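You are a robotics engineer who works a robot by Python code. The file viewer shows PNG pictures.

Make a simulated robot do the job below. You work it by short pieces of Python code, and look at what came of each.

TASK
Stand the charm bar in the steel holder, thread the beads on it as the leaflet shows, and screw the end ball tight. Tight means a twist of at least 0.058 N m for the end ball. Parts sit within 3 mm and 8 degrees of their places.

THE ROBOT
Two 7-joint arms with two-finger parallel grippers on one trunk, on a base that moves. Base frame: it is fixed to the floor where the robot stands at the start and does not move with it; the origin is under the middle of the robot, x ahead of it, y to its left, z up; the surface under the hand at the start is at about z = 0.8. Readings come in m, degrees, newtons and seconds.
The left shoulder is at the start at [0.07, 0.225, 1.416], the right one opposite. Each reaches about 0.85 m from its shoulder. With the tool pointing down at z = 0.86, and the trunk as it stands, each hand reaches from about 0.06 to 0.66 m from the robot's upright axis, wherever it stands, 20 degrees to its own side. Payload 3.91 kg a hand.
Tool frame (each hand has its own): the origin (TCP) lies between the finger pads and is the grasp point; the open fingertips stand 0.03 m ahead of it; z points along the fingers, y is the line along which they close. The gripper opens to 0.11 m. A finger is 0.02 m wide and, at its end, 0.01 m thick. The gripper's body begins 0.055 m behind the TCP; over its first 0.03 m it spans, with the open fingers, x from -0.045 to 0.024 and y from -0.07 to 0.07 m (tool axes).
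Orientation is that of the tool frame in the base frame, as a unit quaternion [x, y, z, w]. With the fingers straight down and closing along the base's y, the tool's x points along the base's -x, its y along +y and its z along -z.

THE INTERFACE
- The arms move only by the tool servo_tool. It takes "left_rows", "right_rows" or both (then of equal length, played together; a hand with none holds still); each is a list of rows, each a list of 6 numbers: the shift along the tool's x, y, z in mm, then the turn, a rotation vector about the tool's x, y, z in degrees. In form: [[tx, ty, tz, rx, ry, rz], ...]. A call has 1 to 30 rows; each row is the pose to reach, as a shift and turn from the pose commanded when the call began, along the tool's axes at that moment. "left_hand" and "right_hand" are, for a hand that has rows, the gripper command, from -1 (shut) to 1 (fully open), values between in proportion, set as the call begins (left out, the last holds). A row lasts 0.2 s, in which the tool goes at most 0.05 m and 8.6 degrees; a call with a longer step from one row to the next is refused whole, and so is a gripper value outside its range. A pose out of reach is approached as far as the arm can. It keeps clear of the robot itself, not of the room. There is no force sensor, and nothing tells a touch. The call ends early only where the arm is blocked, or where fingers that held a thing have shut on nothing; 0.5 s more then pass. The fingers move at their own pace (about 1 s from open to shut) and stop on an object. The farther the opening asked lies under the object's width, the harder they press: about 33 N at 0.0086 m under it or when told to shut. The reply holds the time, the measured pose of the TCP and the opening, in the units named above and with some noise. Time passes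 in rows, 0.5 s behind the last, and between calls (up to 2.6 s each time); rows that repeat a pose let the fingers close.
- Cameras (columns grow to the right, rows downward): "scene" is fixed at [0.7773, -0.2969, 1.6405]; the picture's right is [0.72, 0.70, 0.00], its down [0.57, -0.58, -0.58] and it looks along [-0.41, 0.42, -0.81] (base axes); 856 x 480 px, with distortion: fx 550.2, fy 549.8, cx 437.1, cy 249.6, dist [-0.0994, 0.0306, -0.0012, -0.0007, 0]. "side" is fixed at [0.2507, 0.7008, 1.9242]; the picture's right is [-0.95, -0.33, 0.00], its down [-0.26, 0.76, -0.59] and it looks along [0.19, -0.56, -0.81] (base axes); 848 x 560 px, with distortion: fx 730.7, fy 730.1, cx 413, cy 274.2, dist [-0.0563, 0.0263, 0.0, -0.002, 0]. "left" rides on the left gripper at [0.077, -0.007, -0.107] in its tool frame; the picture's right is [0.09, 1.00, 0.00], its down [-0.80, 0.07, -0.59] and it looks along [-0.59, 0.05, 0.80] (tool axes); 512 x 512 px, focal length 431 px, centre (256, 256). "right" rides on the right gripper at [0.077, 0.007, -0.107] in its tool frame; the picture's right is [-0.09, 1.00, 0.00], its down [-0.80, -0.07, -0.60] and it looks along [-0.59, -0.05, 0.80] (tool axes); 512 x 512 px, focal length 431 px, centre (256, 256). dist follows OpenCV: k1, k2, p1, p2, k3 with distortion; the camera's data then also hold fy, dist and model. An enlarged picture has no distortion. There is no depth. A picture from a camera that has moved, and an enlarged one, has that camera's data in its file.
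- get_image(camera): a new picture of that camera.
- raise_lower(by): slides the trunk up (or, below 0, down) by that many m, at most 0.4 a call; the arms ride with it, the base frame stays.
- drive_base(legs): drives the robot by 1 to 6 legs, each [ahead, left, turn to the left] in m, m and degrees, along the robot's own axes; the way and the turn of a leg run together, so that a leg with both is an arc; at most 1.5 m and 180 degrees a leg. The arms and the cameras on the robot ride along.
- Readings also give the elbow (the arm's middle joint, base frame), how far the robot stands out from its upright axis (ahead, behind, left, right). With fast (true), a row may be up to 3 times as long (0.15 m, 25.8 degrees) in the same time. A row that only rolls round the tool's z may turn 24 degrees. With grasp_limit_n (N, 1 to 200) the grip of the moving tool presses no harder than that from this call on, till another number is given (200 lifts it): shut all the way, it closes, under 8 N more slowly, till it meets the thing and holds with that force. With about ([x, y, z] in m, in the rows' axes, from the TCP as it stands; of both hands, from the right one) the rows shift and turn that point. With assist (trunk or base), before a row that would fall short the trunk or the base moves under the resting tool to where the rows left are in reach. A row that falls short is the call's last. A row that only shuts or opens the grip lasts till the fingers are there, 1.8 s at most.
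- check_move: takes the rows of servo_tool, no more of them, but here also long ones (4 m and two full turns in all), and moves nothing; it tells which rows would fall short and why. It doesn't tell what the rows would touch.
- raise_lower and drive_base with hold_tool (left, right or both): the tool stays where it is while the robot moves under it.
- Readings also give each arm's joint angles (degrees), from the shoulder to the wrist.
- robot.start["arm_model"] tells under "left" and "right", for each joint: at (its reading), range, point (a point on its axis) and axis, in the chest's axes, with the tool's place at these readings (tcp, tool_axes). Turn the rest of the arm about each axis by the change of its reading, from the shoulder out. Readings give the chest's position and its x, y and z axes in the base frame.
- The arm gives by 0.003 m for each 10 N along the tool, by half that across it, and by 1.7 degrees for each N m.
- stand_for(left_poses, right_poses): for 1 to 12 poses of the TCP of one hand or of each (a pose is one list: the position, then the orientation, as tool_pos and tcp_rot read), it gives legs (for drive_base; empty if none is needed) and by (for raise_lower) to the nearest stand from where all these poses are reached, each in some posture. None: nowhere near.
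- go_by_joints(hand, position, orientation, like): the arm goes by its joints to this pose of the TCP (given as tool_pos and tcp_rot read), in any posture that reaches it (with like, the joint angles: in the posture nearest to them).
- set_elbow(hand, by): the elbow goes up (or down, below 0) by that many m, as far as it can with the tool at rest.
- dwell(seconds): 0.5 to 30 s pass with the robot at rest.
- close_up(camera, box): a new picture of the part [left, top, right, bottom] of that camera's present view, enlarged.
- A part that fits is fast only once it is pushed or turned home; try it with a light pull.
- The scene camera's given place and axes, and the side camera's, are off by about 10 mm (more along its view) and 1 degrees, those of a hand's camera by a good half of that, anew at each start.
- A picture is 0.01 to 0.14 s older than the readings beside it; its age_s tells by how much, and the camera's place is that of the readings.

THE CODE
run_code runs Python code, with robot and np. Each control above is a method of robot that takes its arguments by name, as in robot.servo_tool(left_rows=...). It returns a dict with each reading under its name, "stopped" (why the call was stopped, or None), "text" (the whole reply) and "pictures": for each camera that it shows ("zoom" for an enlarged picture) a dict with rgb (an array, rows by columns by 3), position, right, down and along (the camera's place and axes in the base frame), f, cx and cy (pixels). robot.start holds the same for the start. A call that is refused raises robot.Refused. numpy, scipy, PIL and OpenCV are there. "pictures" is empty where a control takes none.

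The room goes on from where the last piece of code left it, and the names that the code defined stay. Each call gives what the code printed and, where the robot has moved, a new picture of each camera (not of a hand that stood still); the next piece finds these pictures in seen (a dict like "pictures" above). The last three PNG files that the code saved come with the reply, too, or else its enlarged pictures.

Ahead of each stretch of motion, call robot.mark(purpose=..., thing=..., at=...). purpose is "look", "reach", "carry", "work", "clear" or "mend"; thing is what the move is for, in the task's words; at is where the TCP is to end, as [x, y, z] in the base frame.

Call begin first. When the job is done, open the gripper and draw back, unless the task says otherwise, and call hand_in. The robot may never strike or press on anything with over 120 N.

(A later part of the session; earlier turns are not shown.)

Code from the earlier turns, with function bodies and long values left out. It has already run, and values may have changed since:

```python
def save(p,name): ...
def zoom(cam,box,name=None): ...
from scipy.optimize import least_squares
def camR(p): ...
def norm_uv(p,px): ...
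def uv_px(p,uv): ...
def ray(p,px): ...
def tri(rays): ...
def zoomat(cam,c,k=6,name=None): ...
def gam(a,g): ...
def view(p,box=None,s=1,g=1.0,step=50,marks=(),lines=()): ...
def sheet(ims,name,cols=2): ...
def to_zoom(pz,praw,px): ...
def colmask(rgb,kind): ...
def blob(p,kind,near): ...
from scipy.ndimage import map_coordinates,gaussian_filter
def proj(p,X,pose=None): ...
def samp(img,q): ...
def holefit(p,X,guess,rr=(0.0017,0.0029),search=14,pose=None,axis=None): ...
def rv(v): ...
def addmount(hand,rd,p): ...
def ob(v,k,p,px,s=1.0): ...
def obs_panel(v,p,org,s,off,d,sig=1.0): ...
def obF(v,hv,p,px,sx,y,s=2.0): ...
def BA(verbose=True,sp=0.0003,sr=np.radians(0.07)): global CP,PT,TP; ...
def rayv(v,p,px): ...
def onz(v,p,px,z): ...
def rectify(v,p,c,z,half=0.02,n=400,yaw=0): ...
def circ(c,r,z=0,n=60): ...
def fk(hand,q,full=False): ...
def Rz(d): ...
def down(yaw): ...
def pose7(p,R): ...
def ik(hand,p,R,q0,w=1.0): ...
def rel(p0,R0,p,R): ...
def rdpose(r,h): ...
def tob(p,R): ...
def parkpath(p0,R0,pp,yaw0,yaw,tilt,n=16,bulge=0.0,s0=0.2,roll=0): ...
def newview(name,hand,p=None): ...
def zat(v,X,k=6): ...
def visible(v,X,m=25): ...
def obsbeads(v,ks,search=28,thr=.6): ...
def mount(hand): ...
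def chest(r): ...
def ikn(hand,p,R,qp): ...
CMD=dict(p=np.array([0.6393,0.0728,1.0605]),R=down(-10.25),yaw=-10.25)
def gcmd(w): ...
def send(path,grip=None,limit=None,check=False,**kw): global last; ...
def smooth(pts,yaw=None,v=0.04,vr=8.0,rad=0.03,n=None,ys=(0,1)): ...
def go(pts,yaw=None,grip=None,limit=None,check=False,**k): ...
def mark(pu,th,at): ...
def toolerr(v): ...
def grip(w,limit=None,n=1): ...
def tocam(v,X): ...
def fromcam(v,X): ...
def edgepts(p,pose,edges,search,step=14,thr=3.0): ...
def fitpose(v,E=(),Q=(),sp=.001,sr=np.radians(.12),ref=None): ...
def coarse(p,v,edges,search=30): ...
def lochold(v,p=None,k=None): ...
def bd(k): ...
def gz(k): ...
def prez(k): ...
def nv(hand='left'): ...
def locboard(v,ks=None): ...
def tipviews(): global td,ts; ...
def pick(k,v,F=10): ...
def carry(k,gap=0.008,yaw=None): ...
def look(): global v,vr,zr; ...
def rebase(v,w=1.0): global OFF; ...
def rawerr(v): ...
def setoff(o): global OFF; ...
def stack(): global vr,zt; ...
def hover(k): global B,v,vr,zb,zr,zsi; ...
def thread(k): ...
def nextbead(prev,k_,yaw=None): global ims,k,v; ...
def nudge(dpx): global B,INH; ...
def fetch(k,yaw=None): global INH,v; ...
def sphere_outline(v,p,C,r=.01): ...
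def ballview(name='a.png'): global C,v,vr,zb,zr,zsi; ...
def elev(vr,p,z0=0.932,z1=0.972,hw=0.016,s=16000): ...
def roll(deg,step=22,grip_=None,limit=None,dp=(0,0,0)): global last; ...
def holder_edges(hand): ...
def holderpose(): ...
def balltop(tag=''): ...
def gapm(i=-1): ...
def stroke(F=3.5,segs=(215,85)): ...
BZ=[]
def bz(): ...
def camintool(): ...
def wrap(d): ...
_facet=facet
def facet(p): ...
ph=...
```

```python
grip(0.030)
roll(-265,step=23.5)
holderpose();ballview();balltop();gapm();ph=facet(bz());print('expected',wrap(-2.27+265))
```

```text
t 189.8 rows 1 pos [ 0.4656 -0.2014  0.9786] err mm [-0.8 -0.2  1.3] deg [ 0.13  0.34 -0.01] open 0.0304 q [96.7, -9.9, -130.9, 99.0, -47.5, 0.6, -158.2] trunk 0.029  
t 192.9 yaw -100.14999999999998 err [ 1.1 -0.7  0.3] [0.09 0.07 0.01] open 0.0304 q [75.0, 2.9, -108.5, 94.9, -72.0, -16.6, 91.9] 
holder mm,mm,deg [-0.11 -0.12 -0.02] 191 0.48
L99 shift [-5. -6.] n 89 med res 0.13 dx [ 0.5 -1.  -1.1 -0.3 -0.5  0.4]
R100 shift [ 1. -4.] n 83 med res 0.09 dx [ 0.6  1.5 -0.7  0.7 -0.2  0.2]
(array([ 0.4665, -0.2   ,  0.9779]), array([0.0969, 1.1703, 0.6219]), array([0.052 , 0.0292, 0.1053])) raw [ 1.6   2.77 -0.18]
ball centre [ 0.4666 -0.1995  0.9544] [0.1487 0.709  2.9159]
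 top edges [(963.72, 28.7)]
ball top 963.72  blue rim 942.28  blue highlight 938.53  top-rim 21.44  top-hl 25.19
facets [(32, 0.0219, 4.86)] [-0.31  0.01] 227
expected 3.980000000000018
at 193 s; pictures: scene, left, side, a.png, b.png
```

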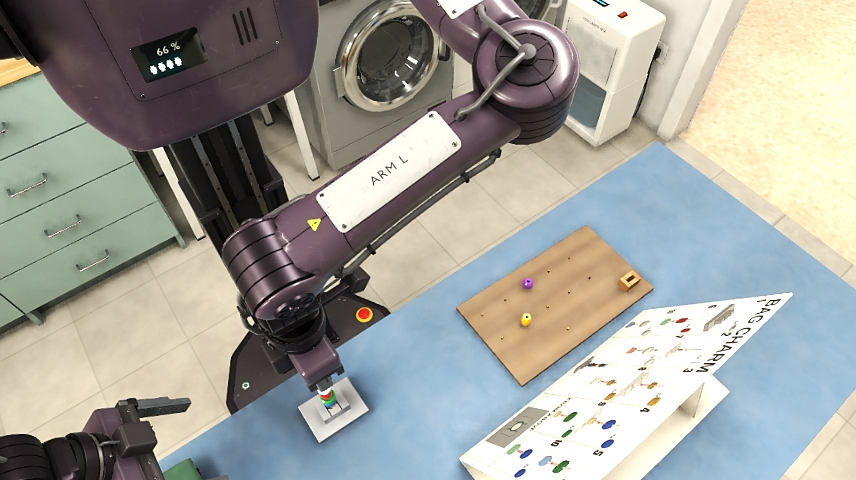

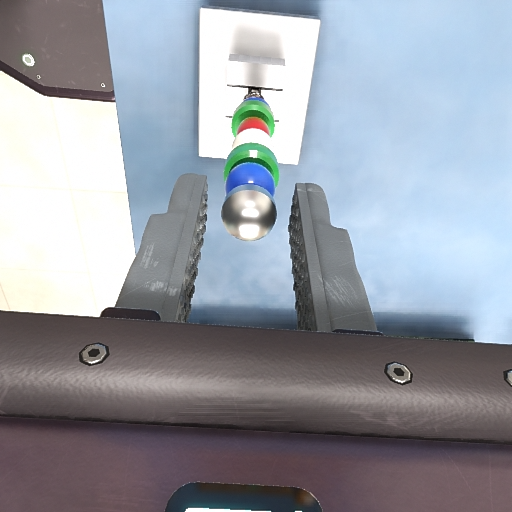

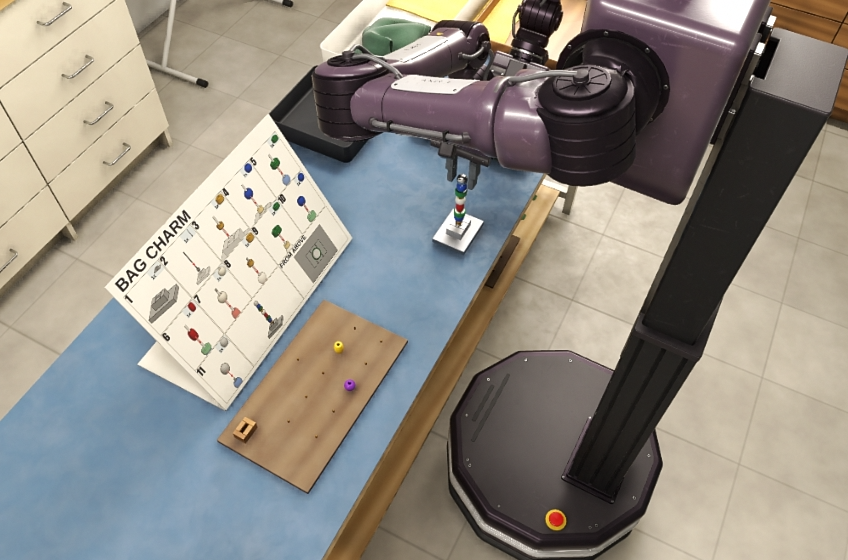

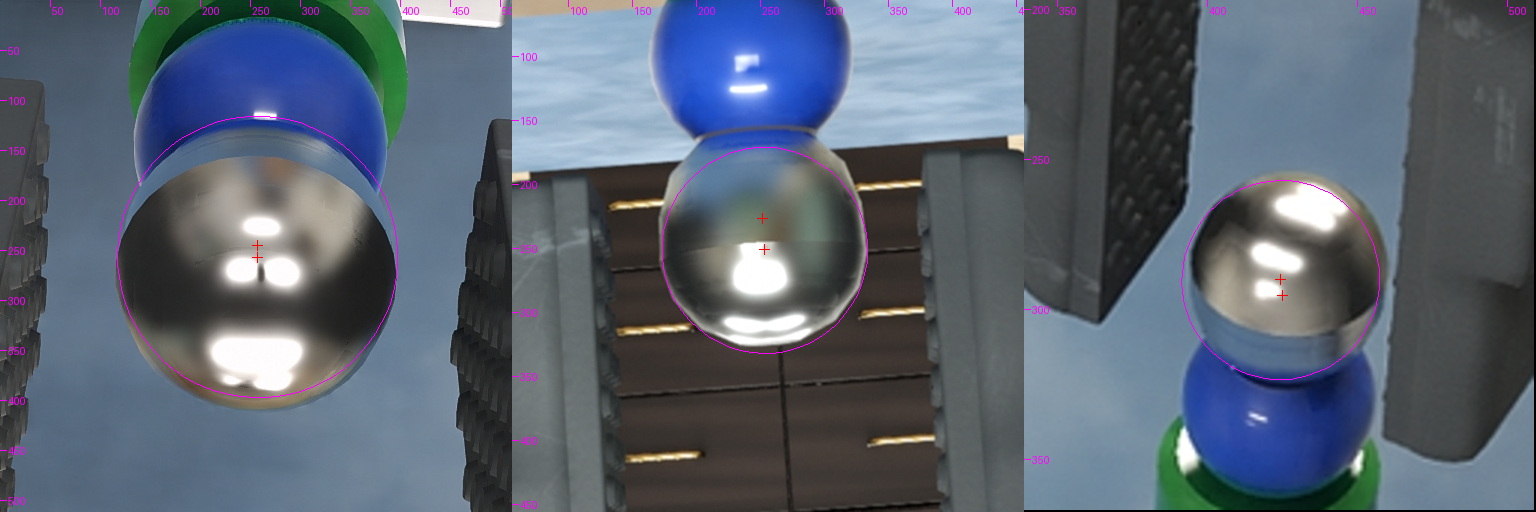

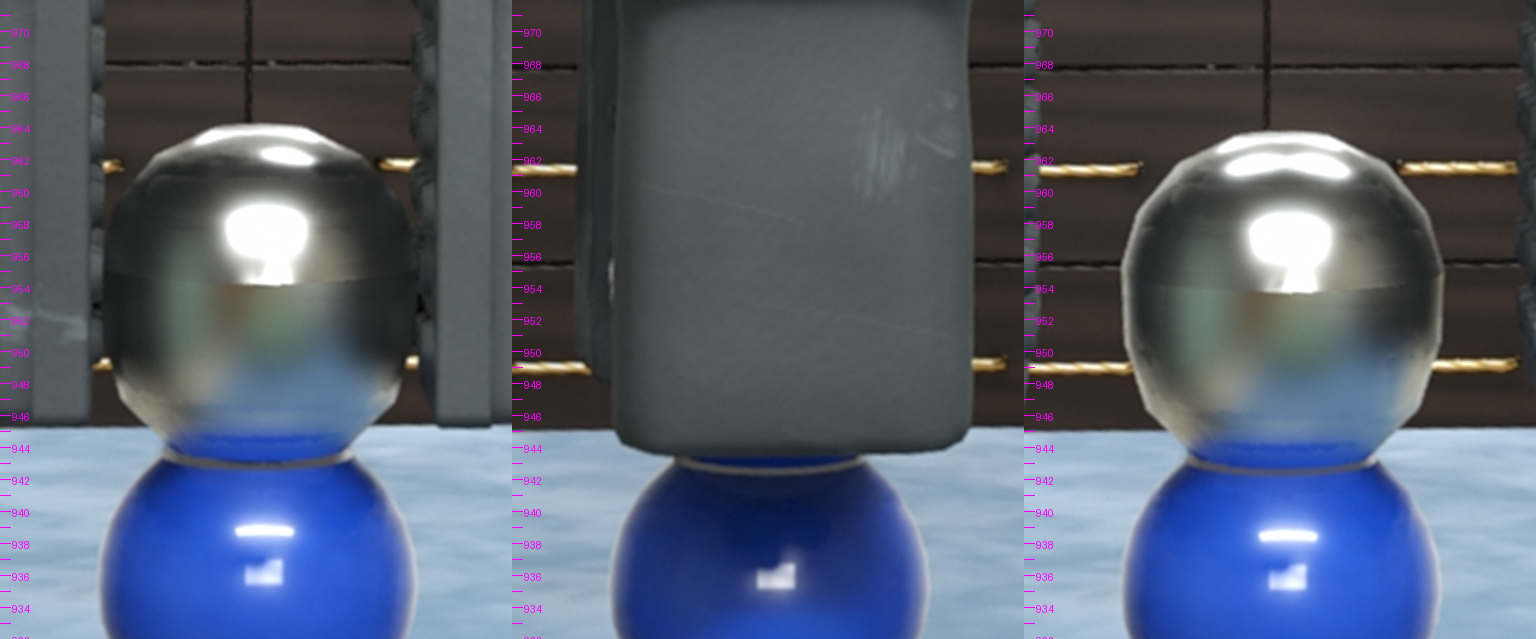

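```python
grip(0,limit=3.5);ph=facet(bz())
for s in (50.5,39.5,39.5,39.5,39.5):
    roll(s,step=20);h=holderpose();p2=facet(bz());d=wrap(p2-ph);ph=p2;print('slip mod 11.25',d)
    if abs(h[2])>.5 or abs(d+.01*s)>1.8: break
ballview();balltop()
try: gapm()
except Exception as e: print(e)
```

```text
t 194.0 rows 1 pos [ 0.4664 -0.2026  0.9778] err mm [ 0.  -1.4  0.5] deg [0.26 0.22 0.01] open 0.0197 q [74.9, 2.6, -108.4, 94.5, -72.2, -16.4, 91.9] trunk 0.029  
facets [(32, 0.0125, 1.93)] [0.48 0.01] 216
t 195.2 yaw -150.64999999999998 err [ 0.4 -0.9  0. ] [ 0.27  0.31 -0.17] open 0.0197 q [81.8, -0.4, -115.8, 95.7, -65.1, -10.4, 45.1] 
holder mm,mm,deg [-0.14 -0.12 -0.  ] 191 0.4
facets [(32, 0.0144, 2.55)] [0.58 0.  ] 232
slip mod 11.25 0.6200000000000001
t 195.9 yaw -190.14999999999998 err [ 0.9 -0.5  0. ] [ 0.35  0.08 -0.06] open 0.0197 q [88.2, -3.7, -122.0, 97.3, -58.7, -5.6, 10.0] 
holder mm,mm,deg [-0.17 -0.15  0.06] 165 0.27
facets [(32, 0.0225, 2.95)] [0.62 0.04] 224
slip mod 11.25 0.40000000000000036
t 196.8 yaw -229.64999999999998 err [-1.1 -0.7  0.2] [-0.06  0.15 -0.04] open 0.0198 q [92.1, -6.3, -126.5, 98.3, -53.1, -2.9, -26.5] 
holder mm,mm,deg [-0.13 -0.15 -0.03] 190 0.38
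facets [(32, 0.0184, 2.29)] [0.74 0.01] 245
slip mod 11.25 -0.6600000000000001
t 197.8 yaw -269.15 err [ 0.  -0.7  0. ] [ 0.16 -0.16  0.12] open 0.0197 q [91.8, -6.3, -126.0, 98.2, -53.8, -3.3, -65.9] 
holder mm,mm,deg [-0.13 -0.15 -0.03] 189 0.37
facets [(32, 0.0205, 1.98)] [0.86 0.  ] 245
slip mod 11.25 -0.3100000000000005
t 198.8 yaw -308.65 err [ 0.  -2.6 -0.2] [ 0.06  0.41 -0.06] open 0.0197 q [93.3, -7.2, -127.5, 98.3, -51.8, -1.7, -104.6] 
holder mm,mm,deg [-0.13 -0.15 -0.04] 191 0.39
facets [(32, 0.0191, 1.47)] [0.97 0.  ] 245
slip mod 11.25 -0.5099999999999998
L101 shift [-2.  6.] n 79 med res 0.07 dx [-0.4 -0.1 -0.7 -0.9  0.4 -0.1]
R102 shift [ 1. -3.] n 84 med res 0.13 dx [ 0.4  1.2 -0.7  1.  -0.4  0.1]
(array([ 0.4662, -0.2016,  0.9776]), array([-0.1338, -0.4093,  0.2963]), array([0.2447, 0.382 , 0.0243])) raw [ 1.37  1.19 -0.5 ]
ball centre [ 0.4657 -0.2018  0.9541] [-0.7968 -1.6142  2.5919]
 top edges [(963.41, 26.2)]
ball top 963.41  blue rim 943.84  blue highlight 938.53  top-rim 19.56  top-hl 24.87
at 199 s; pictures: scene, left, side, a.png, b.png
```

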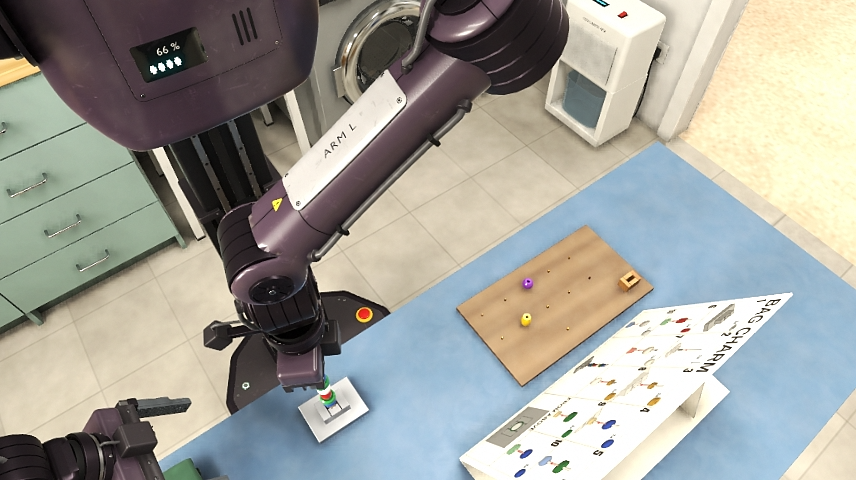

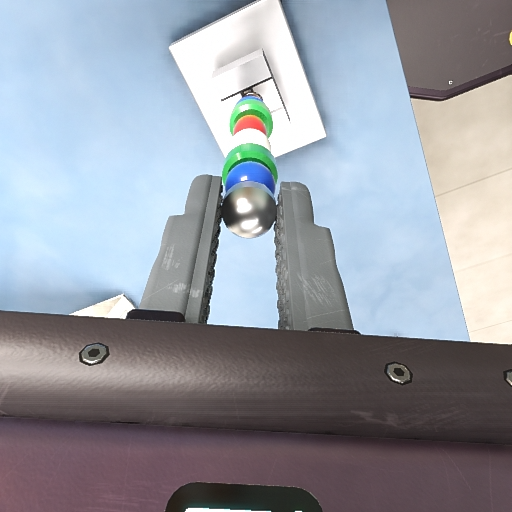

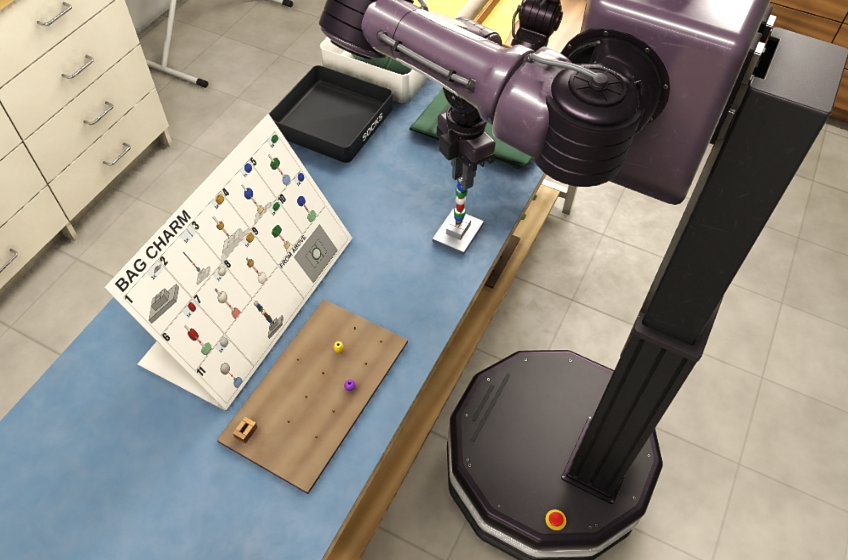

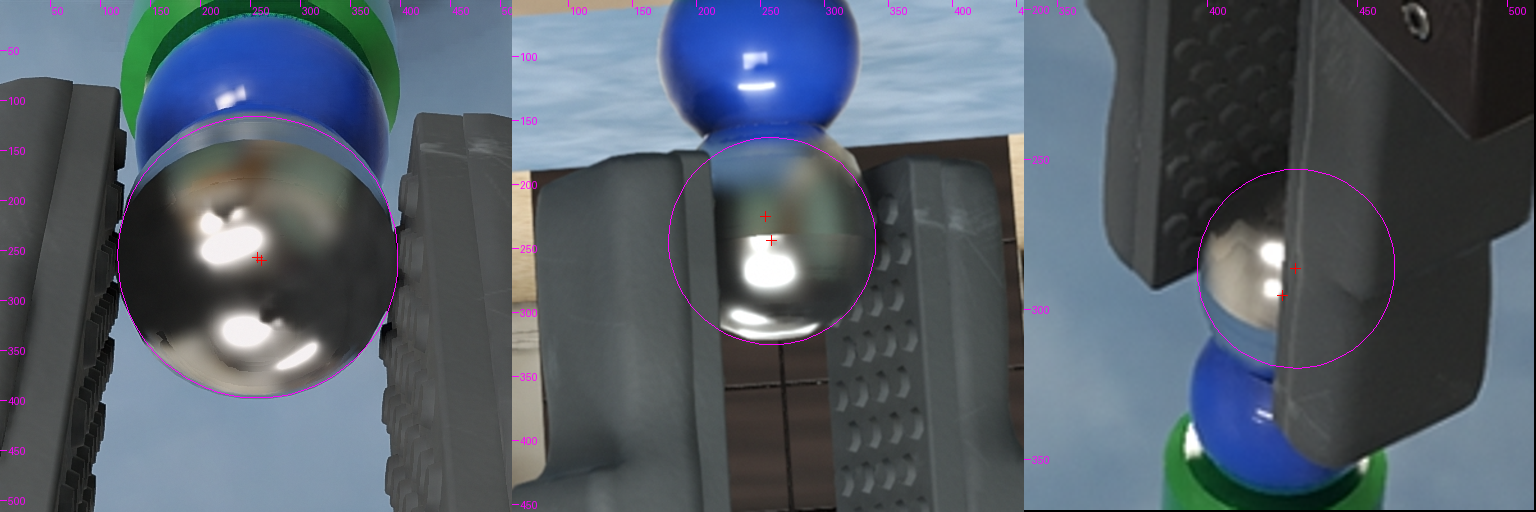

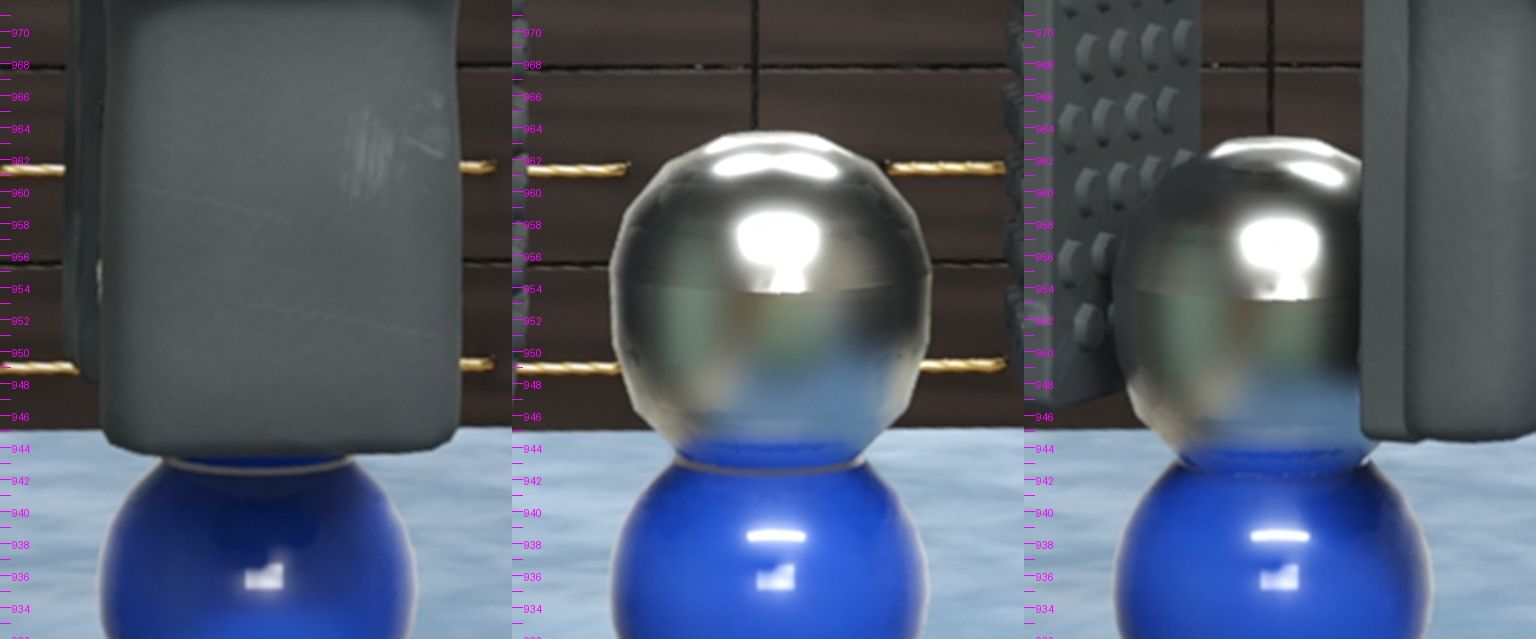

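```python
for s in (28,28):
    roll(s,step=15);h=holderpose();p2=facet(bz());d=wrap(p2-ph);ph=p2;print('slip mod 11.25',d)
    if abs(h[2])>.5 or abs(d+.01*s)>1.8: break
ballview();balltop()
```

```text
t 199.7 yaw -336.65 err [ 0.6 -0.6  1.7] [ 0.02 -0.11 -0.28] open 0.0197 q [92.6, -6.3, -126.2, 98.8, -53.5, -2.9, -133.3] 
holder mm,mm,deg [-0.13 -0.15 -0.03] 190 0.37
facets [(32, 0.0185, 0.72)] [ 1.06 -0.01] 245
slip mod 11.25 -0.75
t 200.5 yaw -364.65 err [ 1.1 -0.6  1.6] [ 0.11 -0.   -0.05] open 0.0198 q [96.7, -9.5, -130.4, 99.4, -48.2, 0.2, -157.8] 
holder mm,mm,deg [-0.12 -0.15 -0.05] 191 0.38
facets [(32, 0.0244, -1.06)] [1.12 0.06] 149
slip mod 11.25 -1.7800000000000002
L103 shift [-8. -5.] n 86 med res 0.08 dx [ 0.7  0.8  0.   0.5 -0.   1.7]
R104 shift [ 1. -3.] n 77 med res 0.13 dx [ 0.4  1.3 -0.6  0.6 -0.3  0.1]
(array([ 0.4664, -0.2008,  0.9778]), array([0.0331, 0.3547, 0.5127]), array([0.2231, 0.0443, 0.2066])) raw [ 1.53  1.95 -0.29]
ball centre [ 0.4659 -0.2006  0.9543] [-0.601  -0.3881  2.8074]
 top edges []
at 201 s; pictures: scene, left, side, a.png, b.png
```

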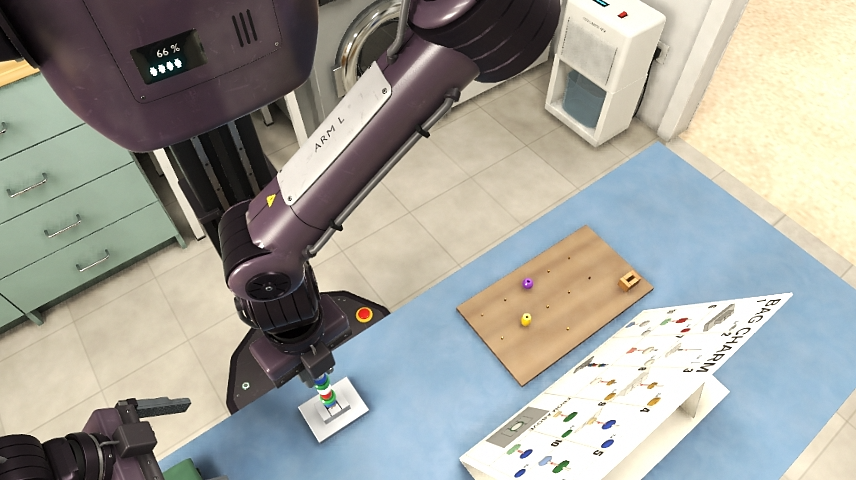

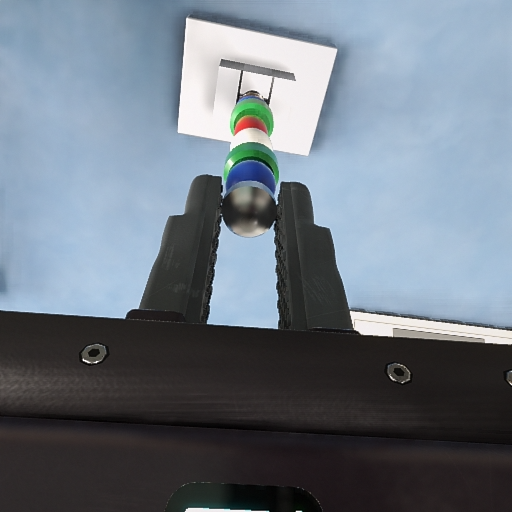

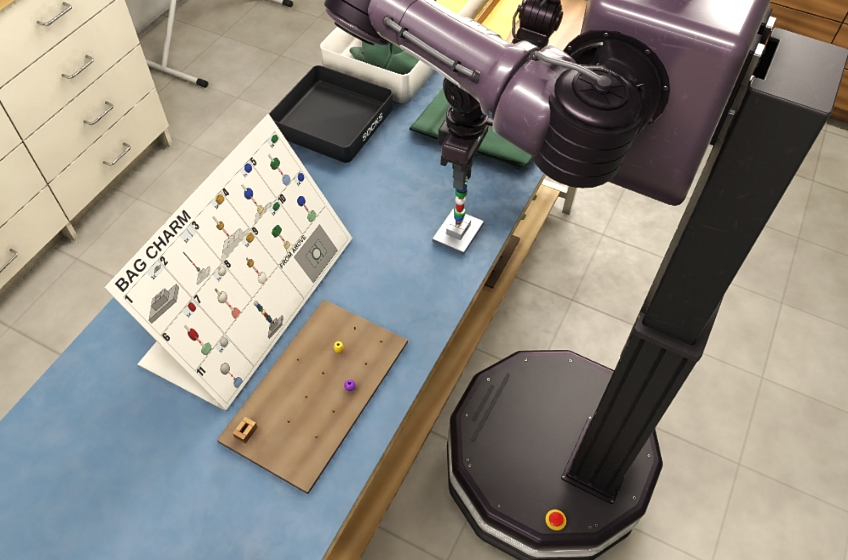

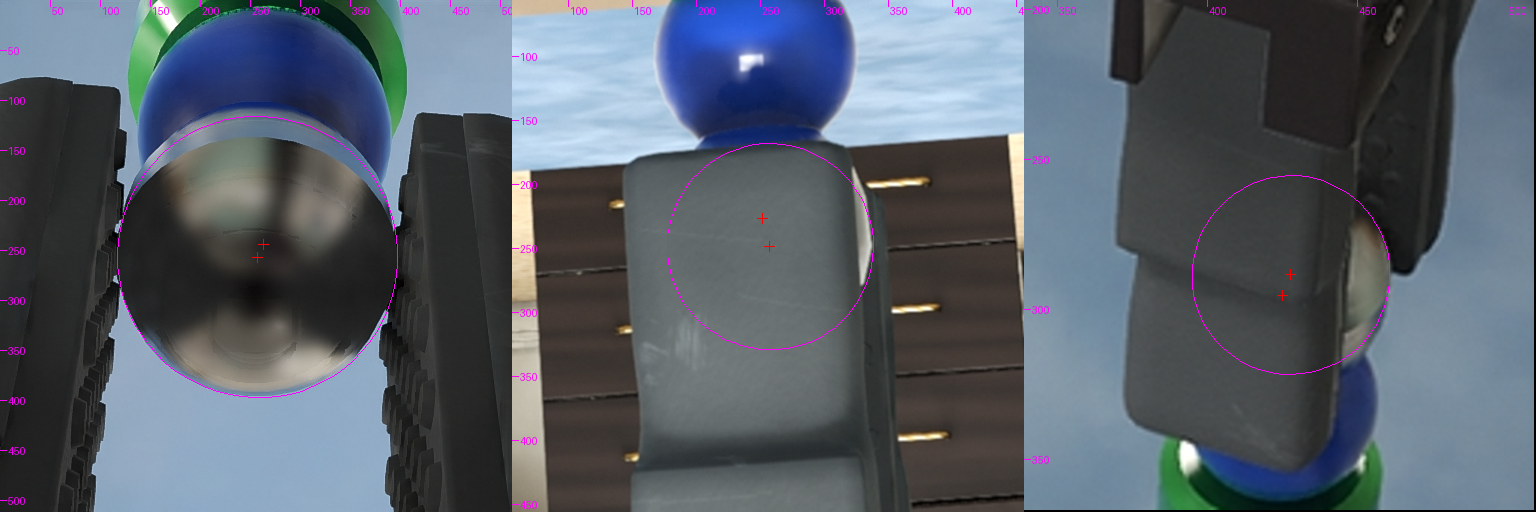

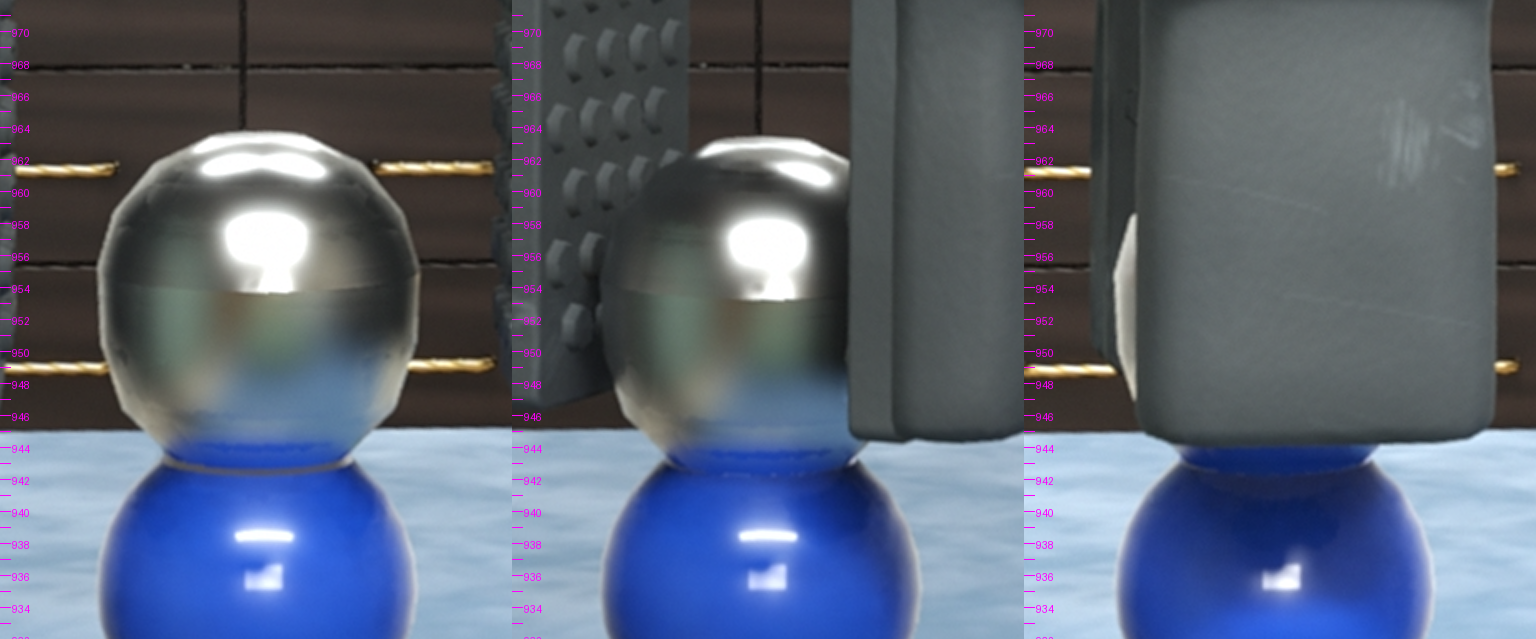

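```python
import inspect
def facet(p,N=32):
    a=gaussian_filter(np.asarray(p['rgb']).astype(float),(1,1.0,0));g=np.gradient(a,axis=0)
    s=-(g[...,2]*1.5-g[...,0]*.5);xs=np.arange(140,385)
    cur=lambda y0,c: np.round(y0+.86*(168-np.sqrt(168**2-(xs-c)**2))).astype(int)
    _,y0,c=max((np.clip(s[cur(y0,c),xs],0,6).mean(),y0,c) for y0 in range(75,140) for c in range(250,275,2));P=[]
    for x,y in zip(xs,cur(y0,c)):
        w=s[y-5:y+6,x];i=w.argmax()
        if 0<i<10 and w[i]>3: P.append((x+.5,y-5+i+.5+.5*(w[i-1]-w[i+1])/(w[i-1]-2*w[i]+w[i+1])))
    P=np.array(P);R,t=camintool();d=np.c_[norm_uv(p,P),np.ones(len(P))]@R.T;X=(t+d*((0.0215-t[2])/d[:,2])[:,None])[:,:2]*1e3
    o=least_squares(lambda q:np.linalg.norm(X-q[:2],axis=1)-10,[0,0],loss='soft_l1',f_scale=.05);Y=X-o.x
    th=np.arctan2(Y[:,1],Y[:,0]);r=np.linalg.norm(Y,axis=1)
    q=np.linalg.lstsq(np.c_[np.cos(N*th),np.sin(N*th),np.vander(th,5)],r,rcond=None)[0];ph=float(np.degrees(np.arctan2(q[1],q[0]))/N)
    print('facet amp %.4f phase %.2f'%(np.hypot(*q[:2]),ph),o.x.round(2),len(P));return ph
facet(BZ[-1])
grip(0.030)
roll(-215,step=23.5)
ballview();facet(bz())
send([(CMD['p']+[0,.0003,-.001],CMD['R'])]*6,grip=0,limit=8)
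ph=facet(bz())
for s in (17,17):
    roll(s,step=9);h=holderpose();p2=facet(bz());d=wrap(p2-ph);ph=p2;print('slip mod 11.25',d)
    if abs(h[2])>.5 or abs(d+.01*s)>1.8: break
ballview();balltop()
```

```text
facet amp 0.0196 phase -0.69 [ 1.14 -0.01] 245
t 201.3 rows 1 pos [ 0.4673 -0.2019  0.9787] err mm [ 0.9 -0.7  1.4] deg [ 0.11 -0.   -0.05] open 0.0296 q [96.7, -9.7, -130.4, 99.3, -48.2, 0.3, -157.8] trunk 0.029  
t 204.1 yaw -149.64999999999998 err [-0.8  0.1  1.6] [0.02 0.36 0.03] open 0.0296 q [73.8, 3.3, -107.4, 94.6, -72.8, -17.4, 41.9] 
L105 shift [0. 1.] n 115 med res 0.14 dx [-0.3  0.  -0.6 -0.1 -1.   0.5]
R106 shift [ 1. -3.] n 83 med res 0.11 dx [ 0.5  1.4 -0.7  0.8 -0.3  0. ]
(array([ 0.4656, -0.2006,  0.9783]), array([-0.8205,  0.5343,  1.0449]), array([-0.0257,  0.2283,  0.1812])) raw [0.68 2.13 0.24]
ball centre [ 0.466  -0.2005  0.9548] [-0.5457 -0.2651  3.3368]
facet amp 0.0258 phase 1.58 [1.63 0.49] 222
t 205.3 rows 6 pos [ 0.4656 -0.2007  0.9783] err mm [-0.8  0.2  2. ] deg [-0.06  0.22  0.03] open 0.0192 q [73.8, 3.5, -107.5, 94.7, -72.6, -17.6, 41.6] trunk 0.029  
facet amp 0.0341 phase 0.23 [ 0.8  -0.02] 230
t 206.1 yaw -166.64999999999998 err [ 0.1 -1.2  1.8] [ 0.09  0.24 -0.14] open 0.0194 q [77.0, 2.1, -110.5, 95.1, -70.2, -14.7, 26.3] 
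holder mm,mm,deg [-0.14 -0.12 -0.01] 190 0.41
facet amp 0.0174 phase 5.61 [0.48 0.01] 227
slip mod 11.25 5.3769461952855995
L107 shift [ 1. -7.] n 94 med res 0.1 dx [-0.9 -0.3 -0.7  0.4  0.2  0.8]
R108 shift [ 1. -4.] n 79 med res 0.11 dx [ 0.5  1.5 -0.7  0.6 -0.2  0.1]
(array([ 0.4666, -0.2006,  0.9773]), array([0.2601, 0.2308, 1.062 ]), array([0.1521, 0.2052, 0.0361])) raw [1.76 1.83 0.26]
ball centre [ 0.4671 -0.2005  0.9539] [ 0.5752 -0.3465  2.3541]
 top edges []
at 206 s; pictures: scene, left, side, a.png, b.png
```

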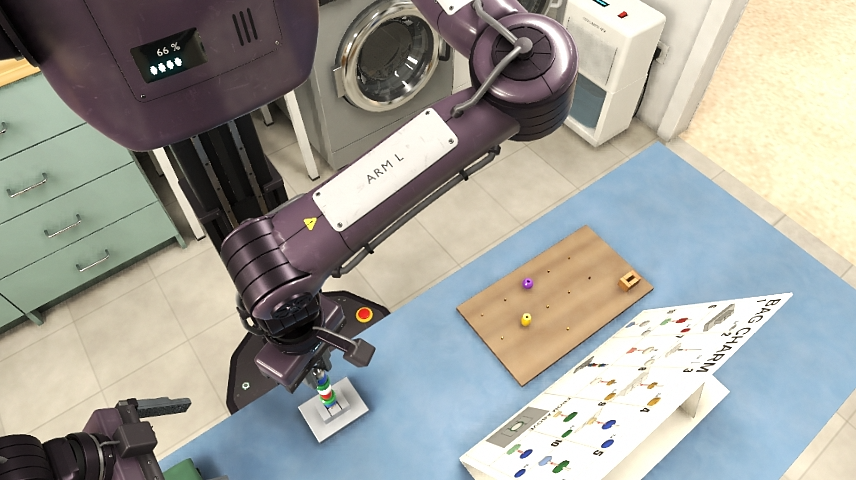

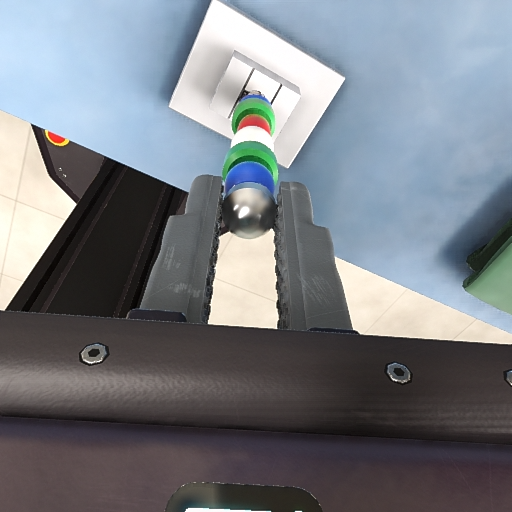

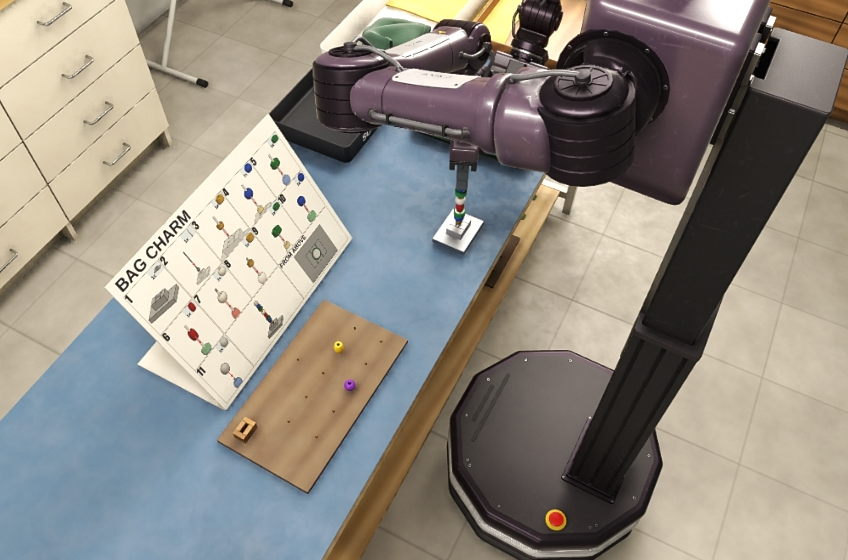

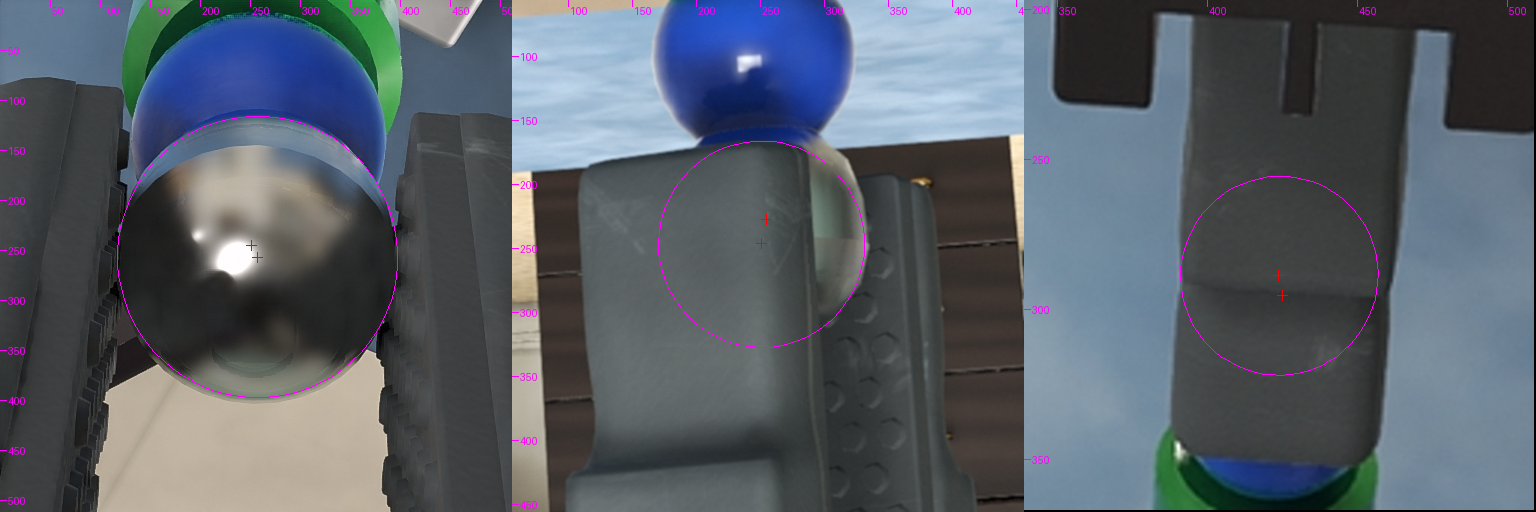

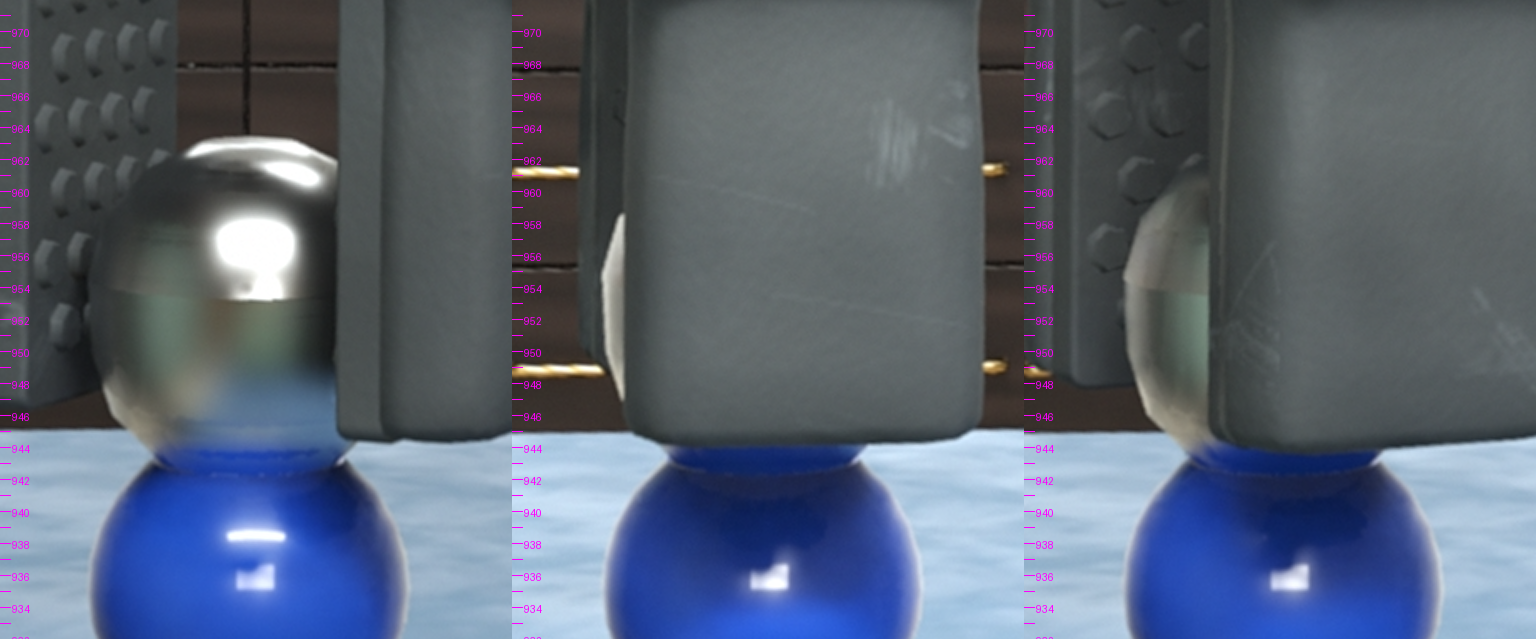

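```python
for s in (14,):
    roll(s,step=7);h=holderpose();p2=facet(bz());d=wrap(p2-ph);ph=p2;print('slip mod 11.25',d)
ballview();balltop()
sheet([view(p,(56,56,456,456),s=1.28,step=0) for p in BZ[-3:]],'a.png',3)
```

```text
t 206.9 yaw -180.64999999999998 err [ 0.3 -0.2  1.2] [ 0.    0.11 -0.15] open 0.0194 q [78.6, 1.4, -112.4, 95.6, -68.5, -13.5, 13.4] 
holder mm,mm,deg [-0.16 -0.15  0.04] 181 0.36
facet amp 0.0254 phase 5.21 [0.32 0.03] 231
slip mod 11.25 -0.39729004042552063
L109 shift [ 6. -1.] n 95 med res 0.11 dx [-0.6  0.6 -0.8  0.6 -0.1 -0.4]
R110 shift [ 1. -3.] n 78 med res 0.11 dx [ 0.5  1.5 -0.6  0.5 -0.4  0.2]
(array([ 0.466 , -0.2009,  0.9771]), array([-0.3654, -0.0489,  0.8014]), array([ 0.1863,  0.0664, -0.0257])) raw [1.13 1.55 0.  ]
ball centre [ 0.4665 -0.2009  0.9536] [-0.0023 -0.7383  2.0944]
 top edges []
at 207 s; pictures: scene, left, side, b.png, a.png
```

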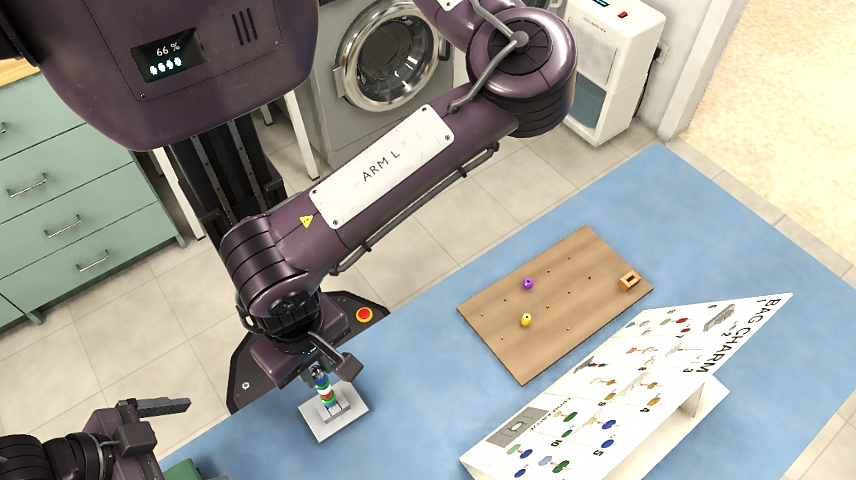

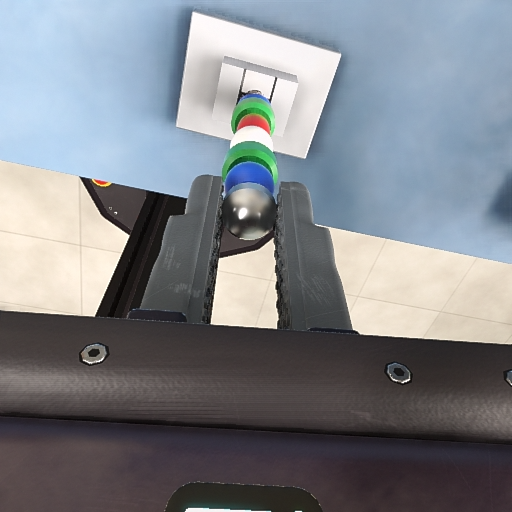

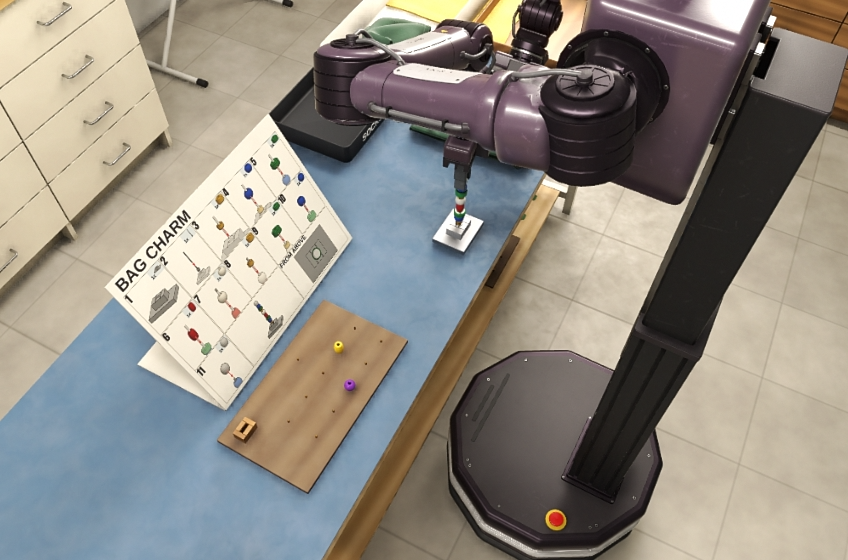

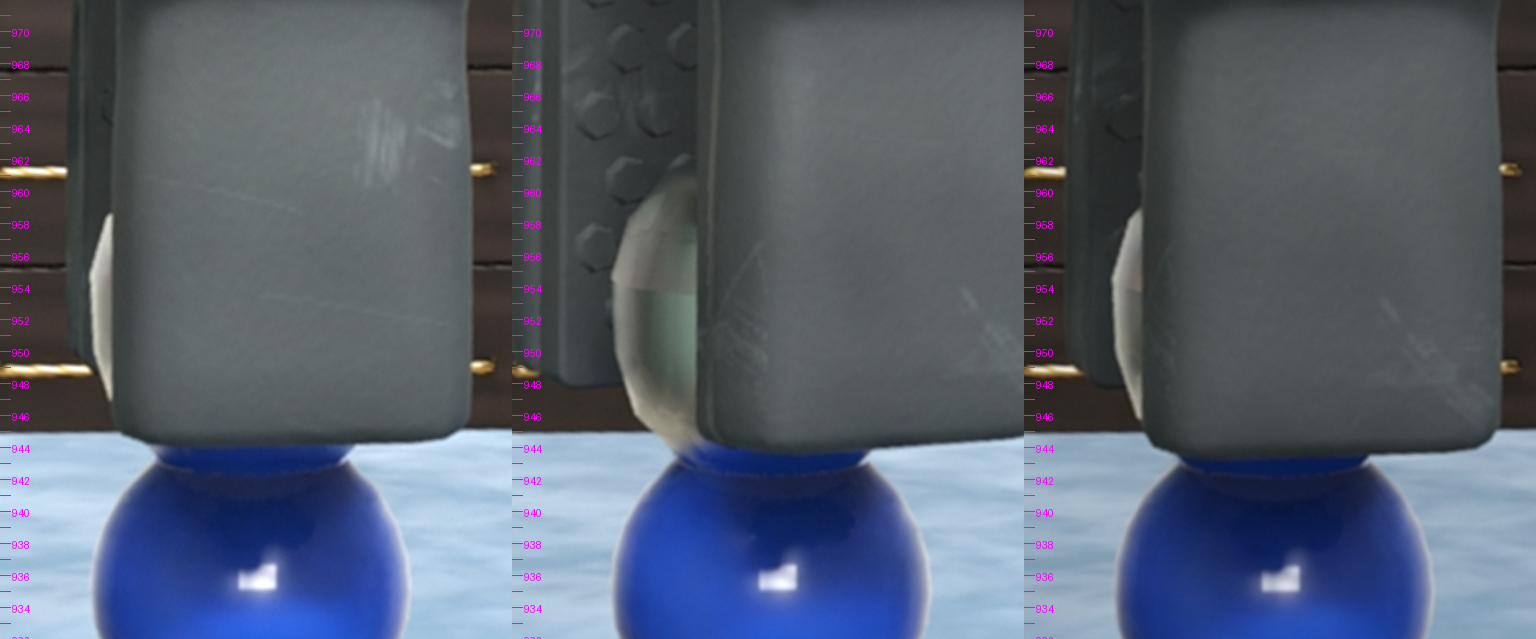

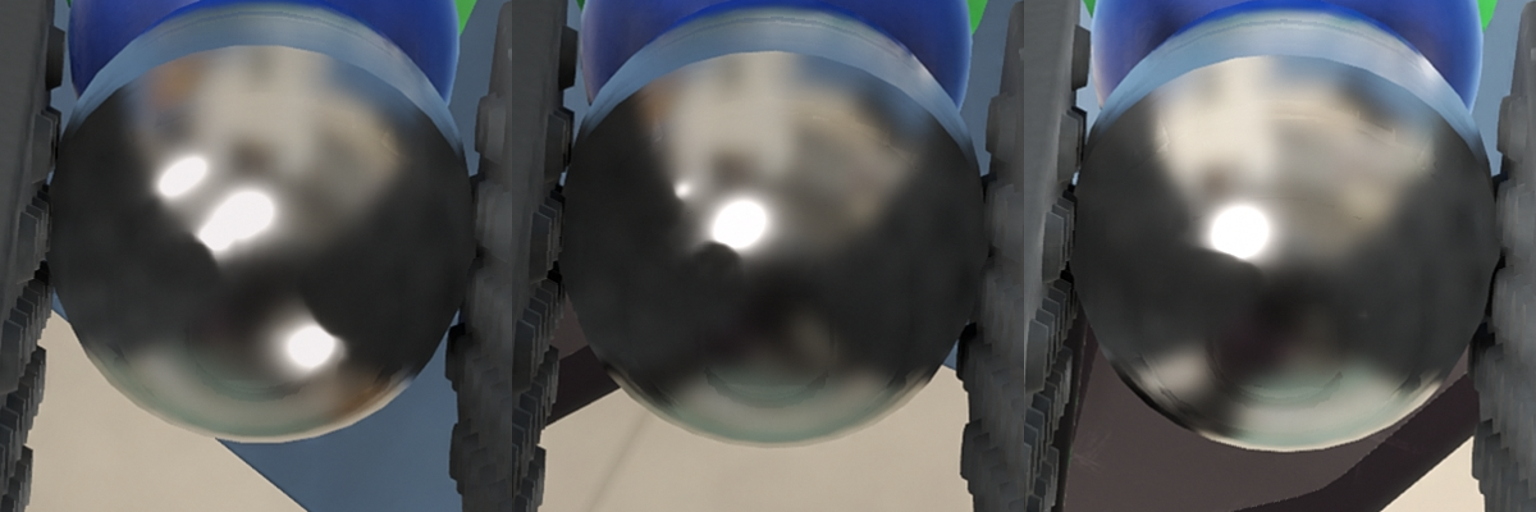

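```python
def step(s,**kw):
    global ph
    roll(s,step=kw.pop('st',6),**kw);h=holderpose();p2=facet(bz());d=wrap(p2-ph+min(s,9)/2)-min(s,9)/2;ph=p2;print('slip',d);return h,d
step(6);ballview()
```

```text
t 207.5 yaw -186.64999999999998 err [ 0.4 -0.2  1.2] [0.36 0.21 0.11] open 0.0193 q [79.3, 1.0, -113.1, 95.6, -67.9, -12.8, 8.1] 
holder mm,mm,deg [-0.18 -0.13  0.07] 171 0.34
facet amp 0.0235 phase 5.08 [0.26 0.03] 235
slip -0.12872793230178914
L111 shift [-2.  8.] n 93 med res 0.1 dx [ 0.2 -0.2 -1.5  0.4 -1.5  1.8]
R112 shift [ 0. -4.] n 75 med res 0.1 dx [ 0.5  1.4 -0.7  0.9 -0.4  0.3]
(array([ 0.4664, -0.2005,  0.9769]), array([-0.0304,  0.3167,  0.6844]), array([0.2133, 0.141 , 0.2901])) raw [ 1.47  1.92 -0.12]
ball centre [ 0.4668 -0.2006  0.9535] [ 0.2895 -0.4114  1.9766]
at 207 s; pictures: scene, left, side, a.png
```

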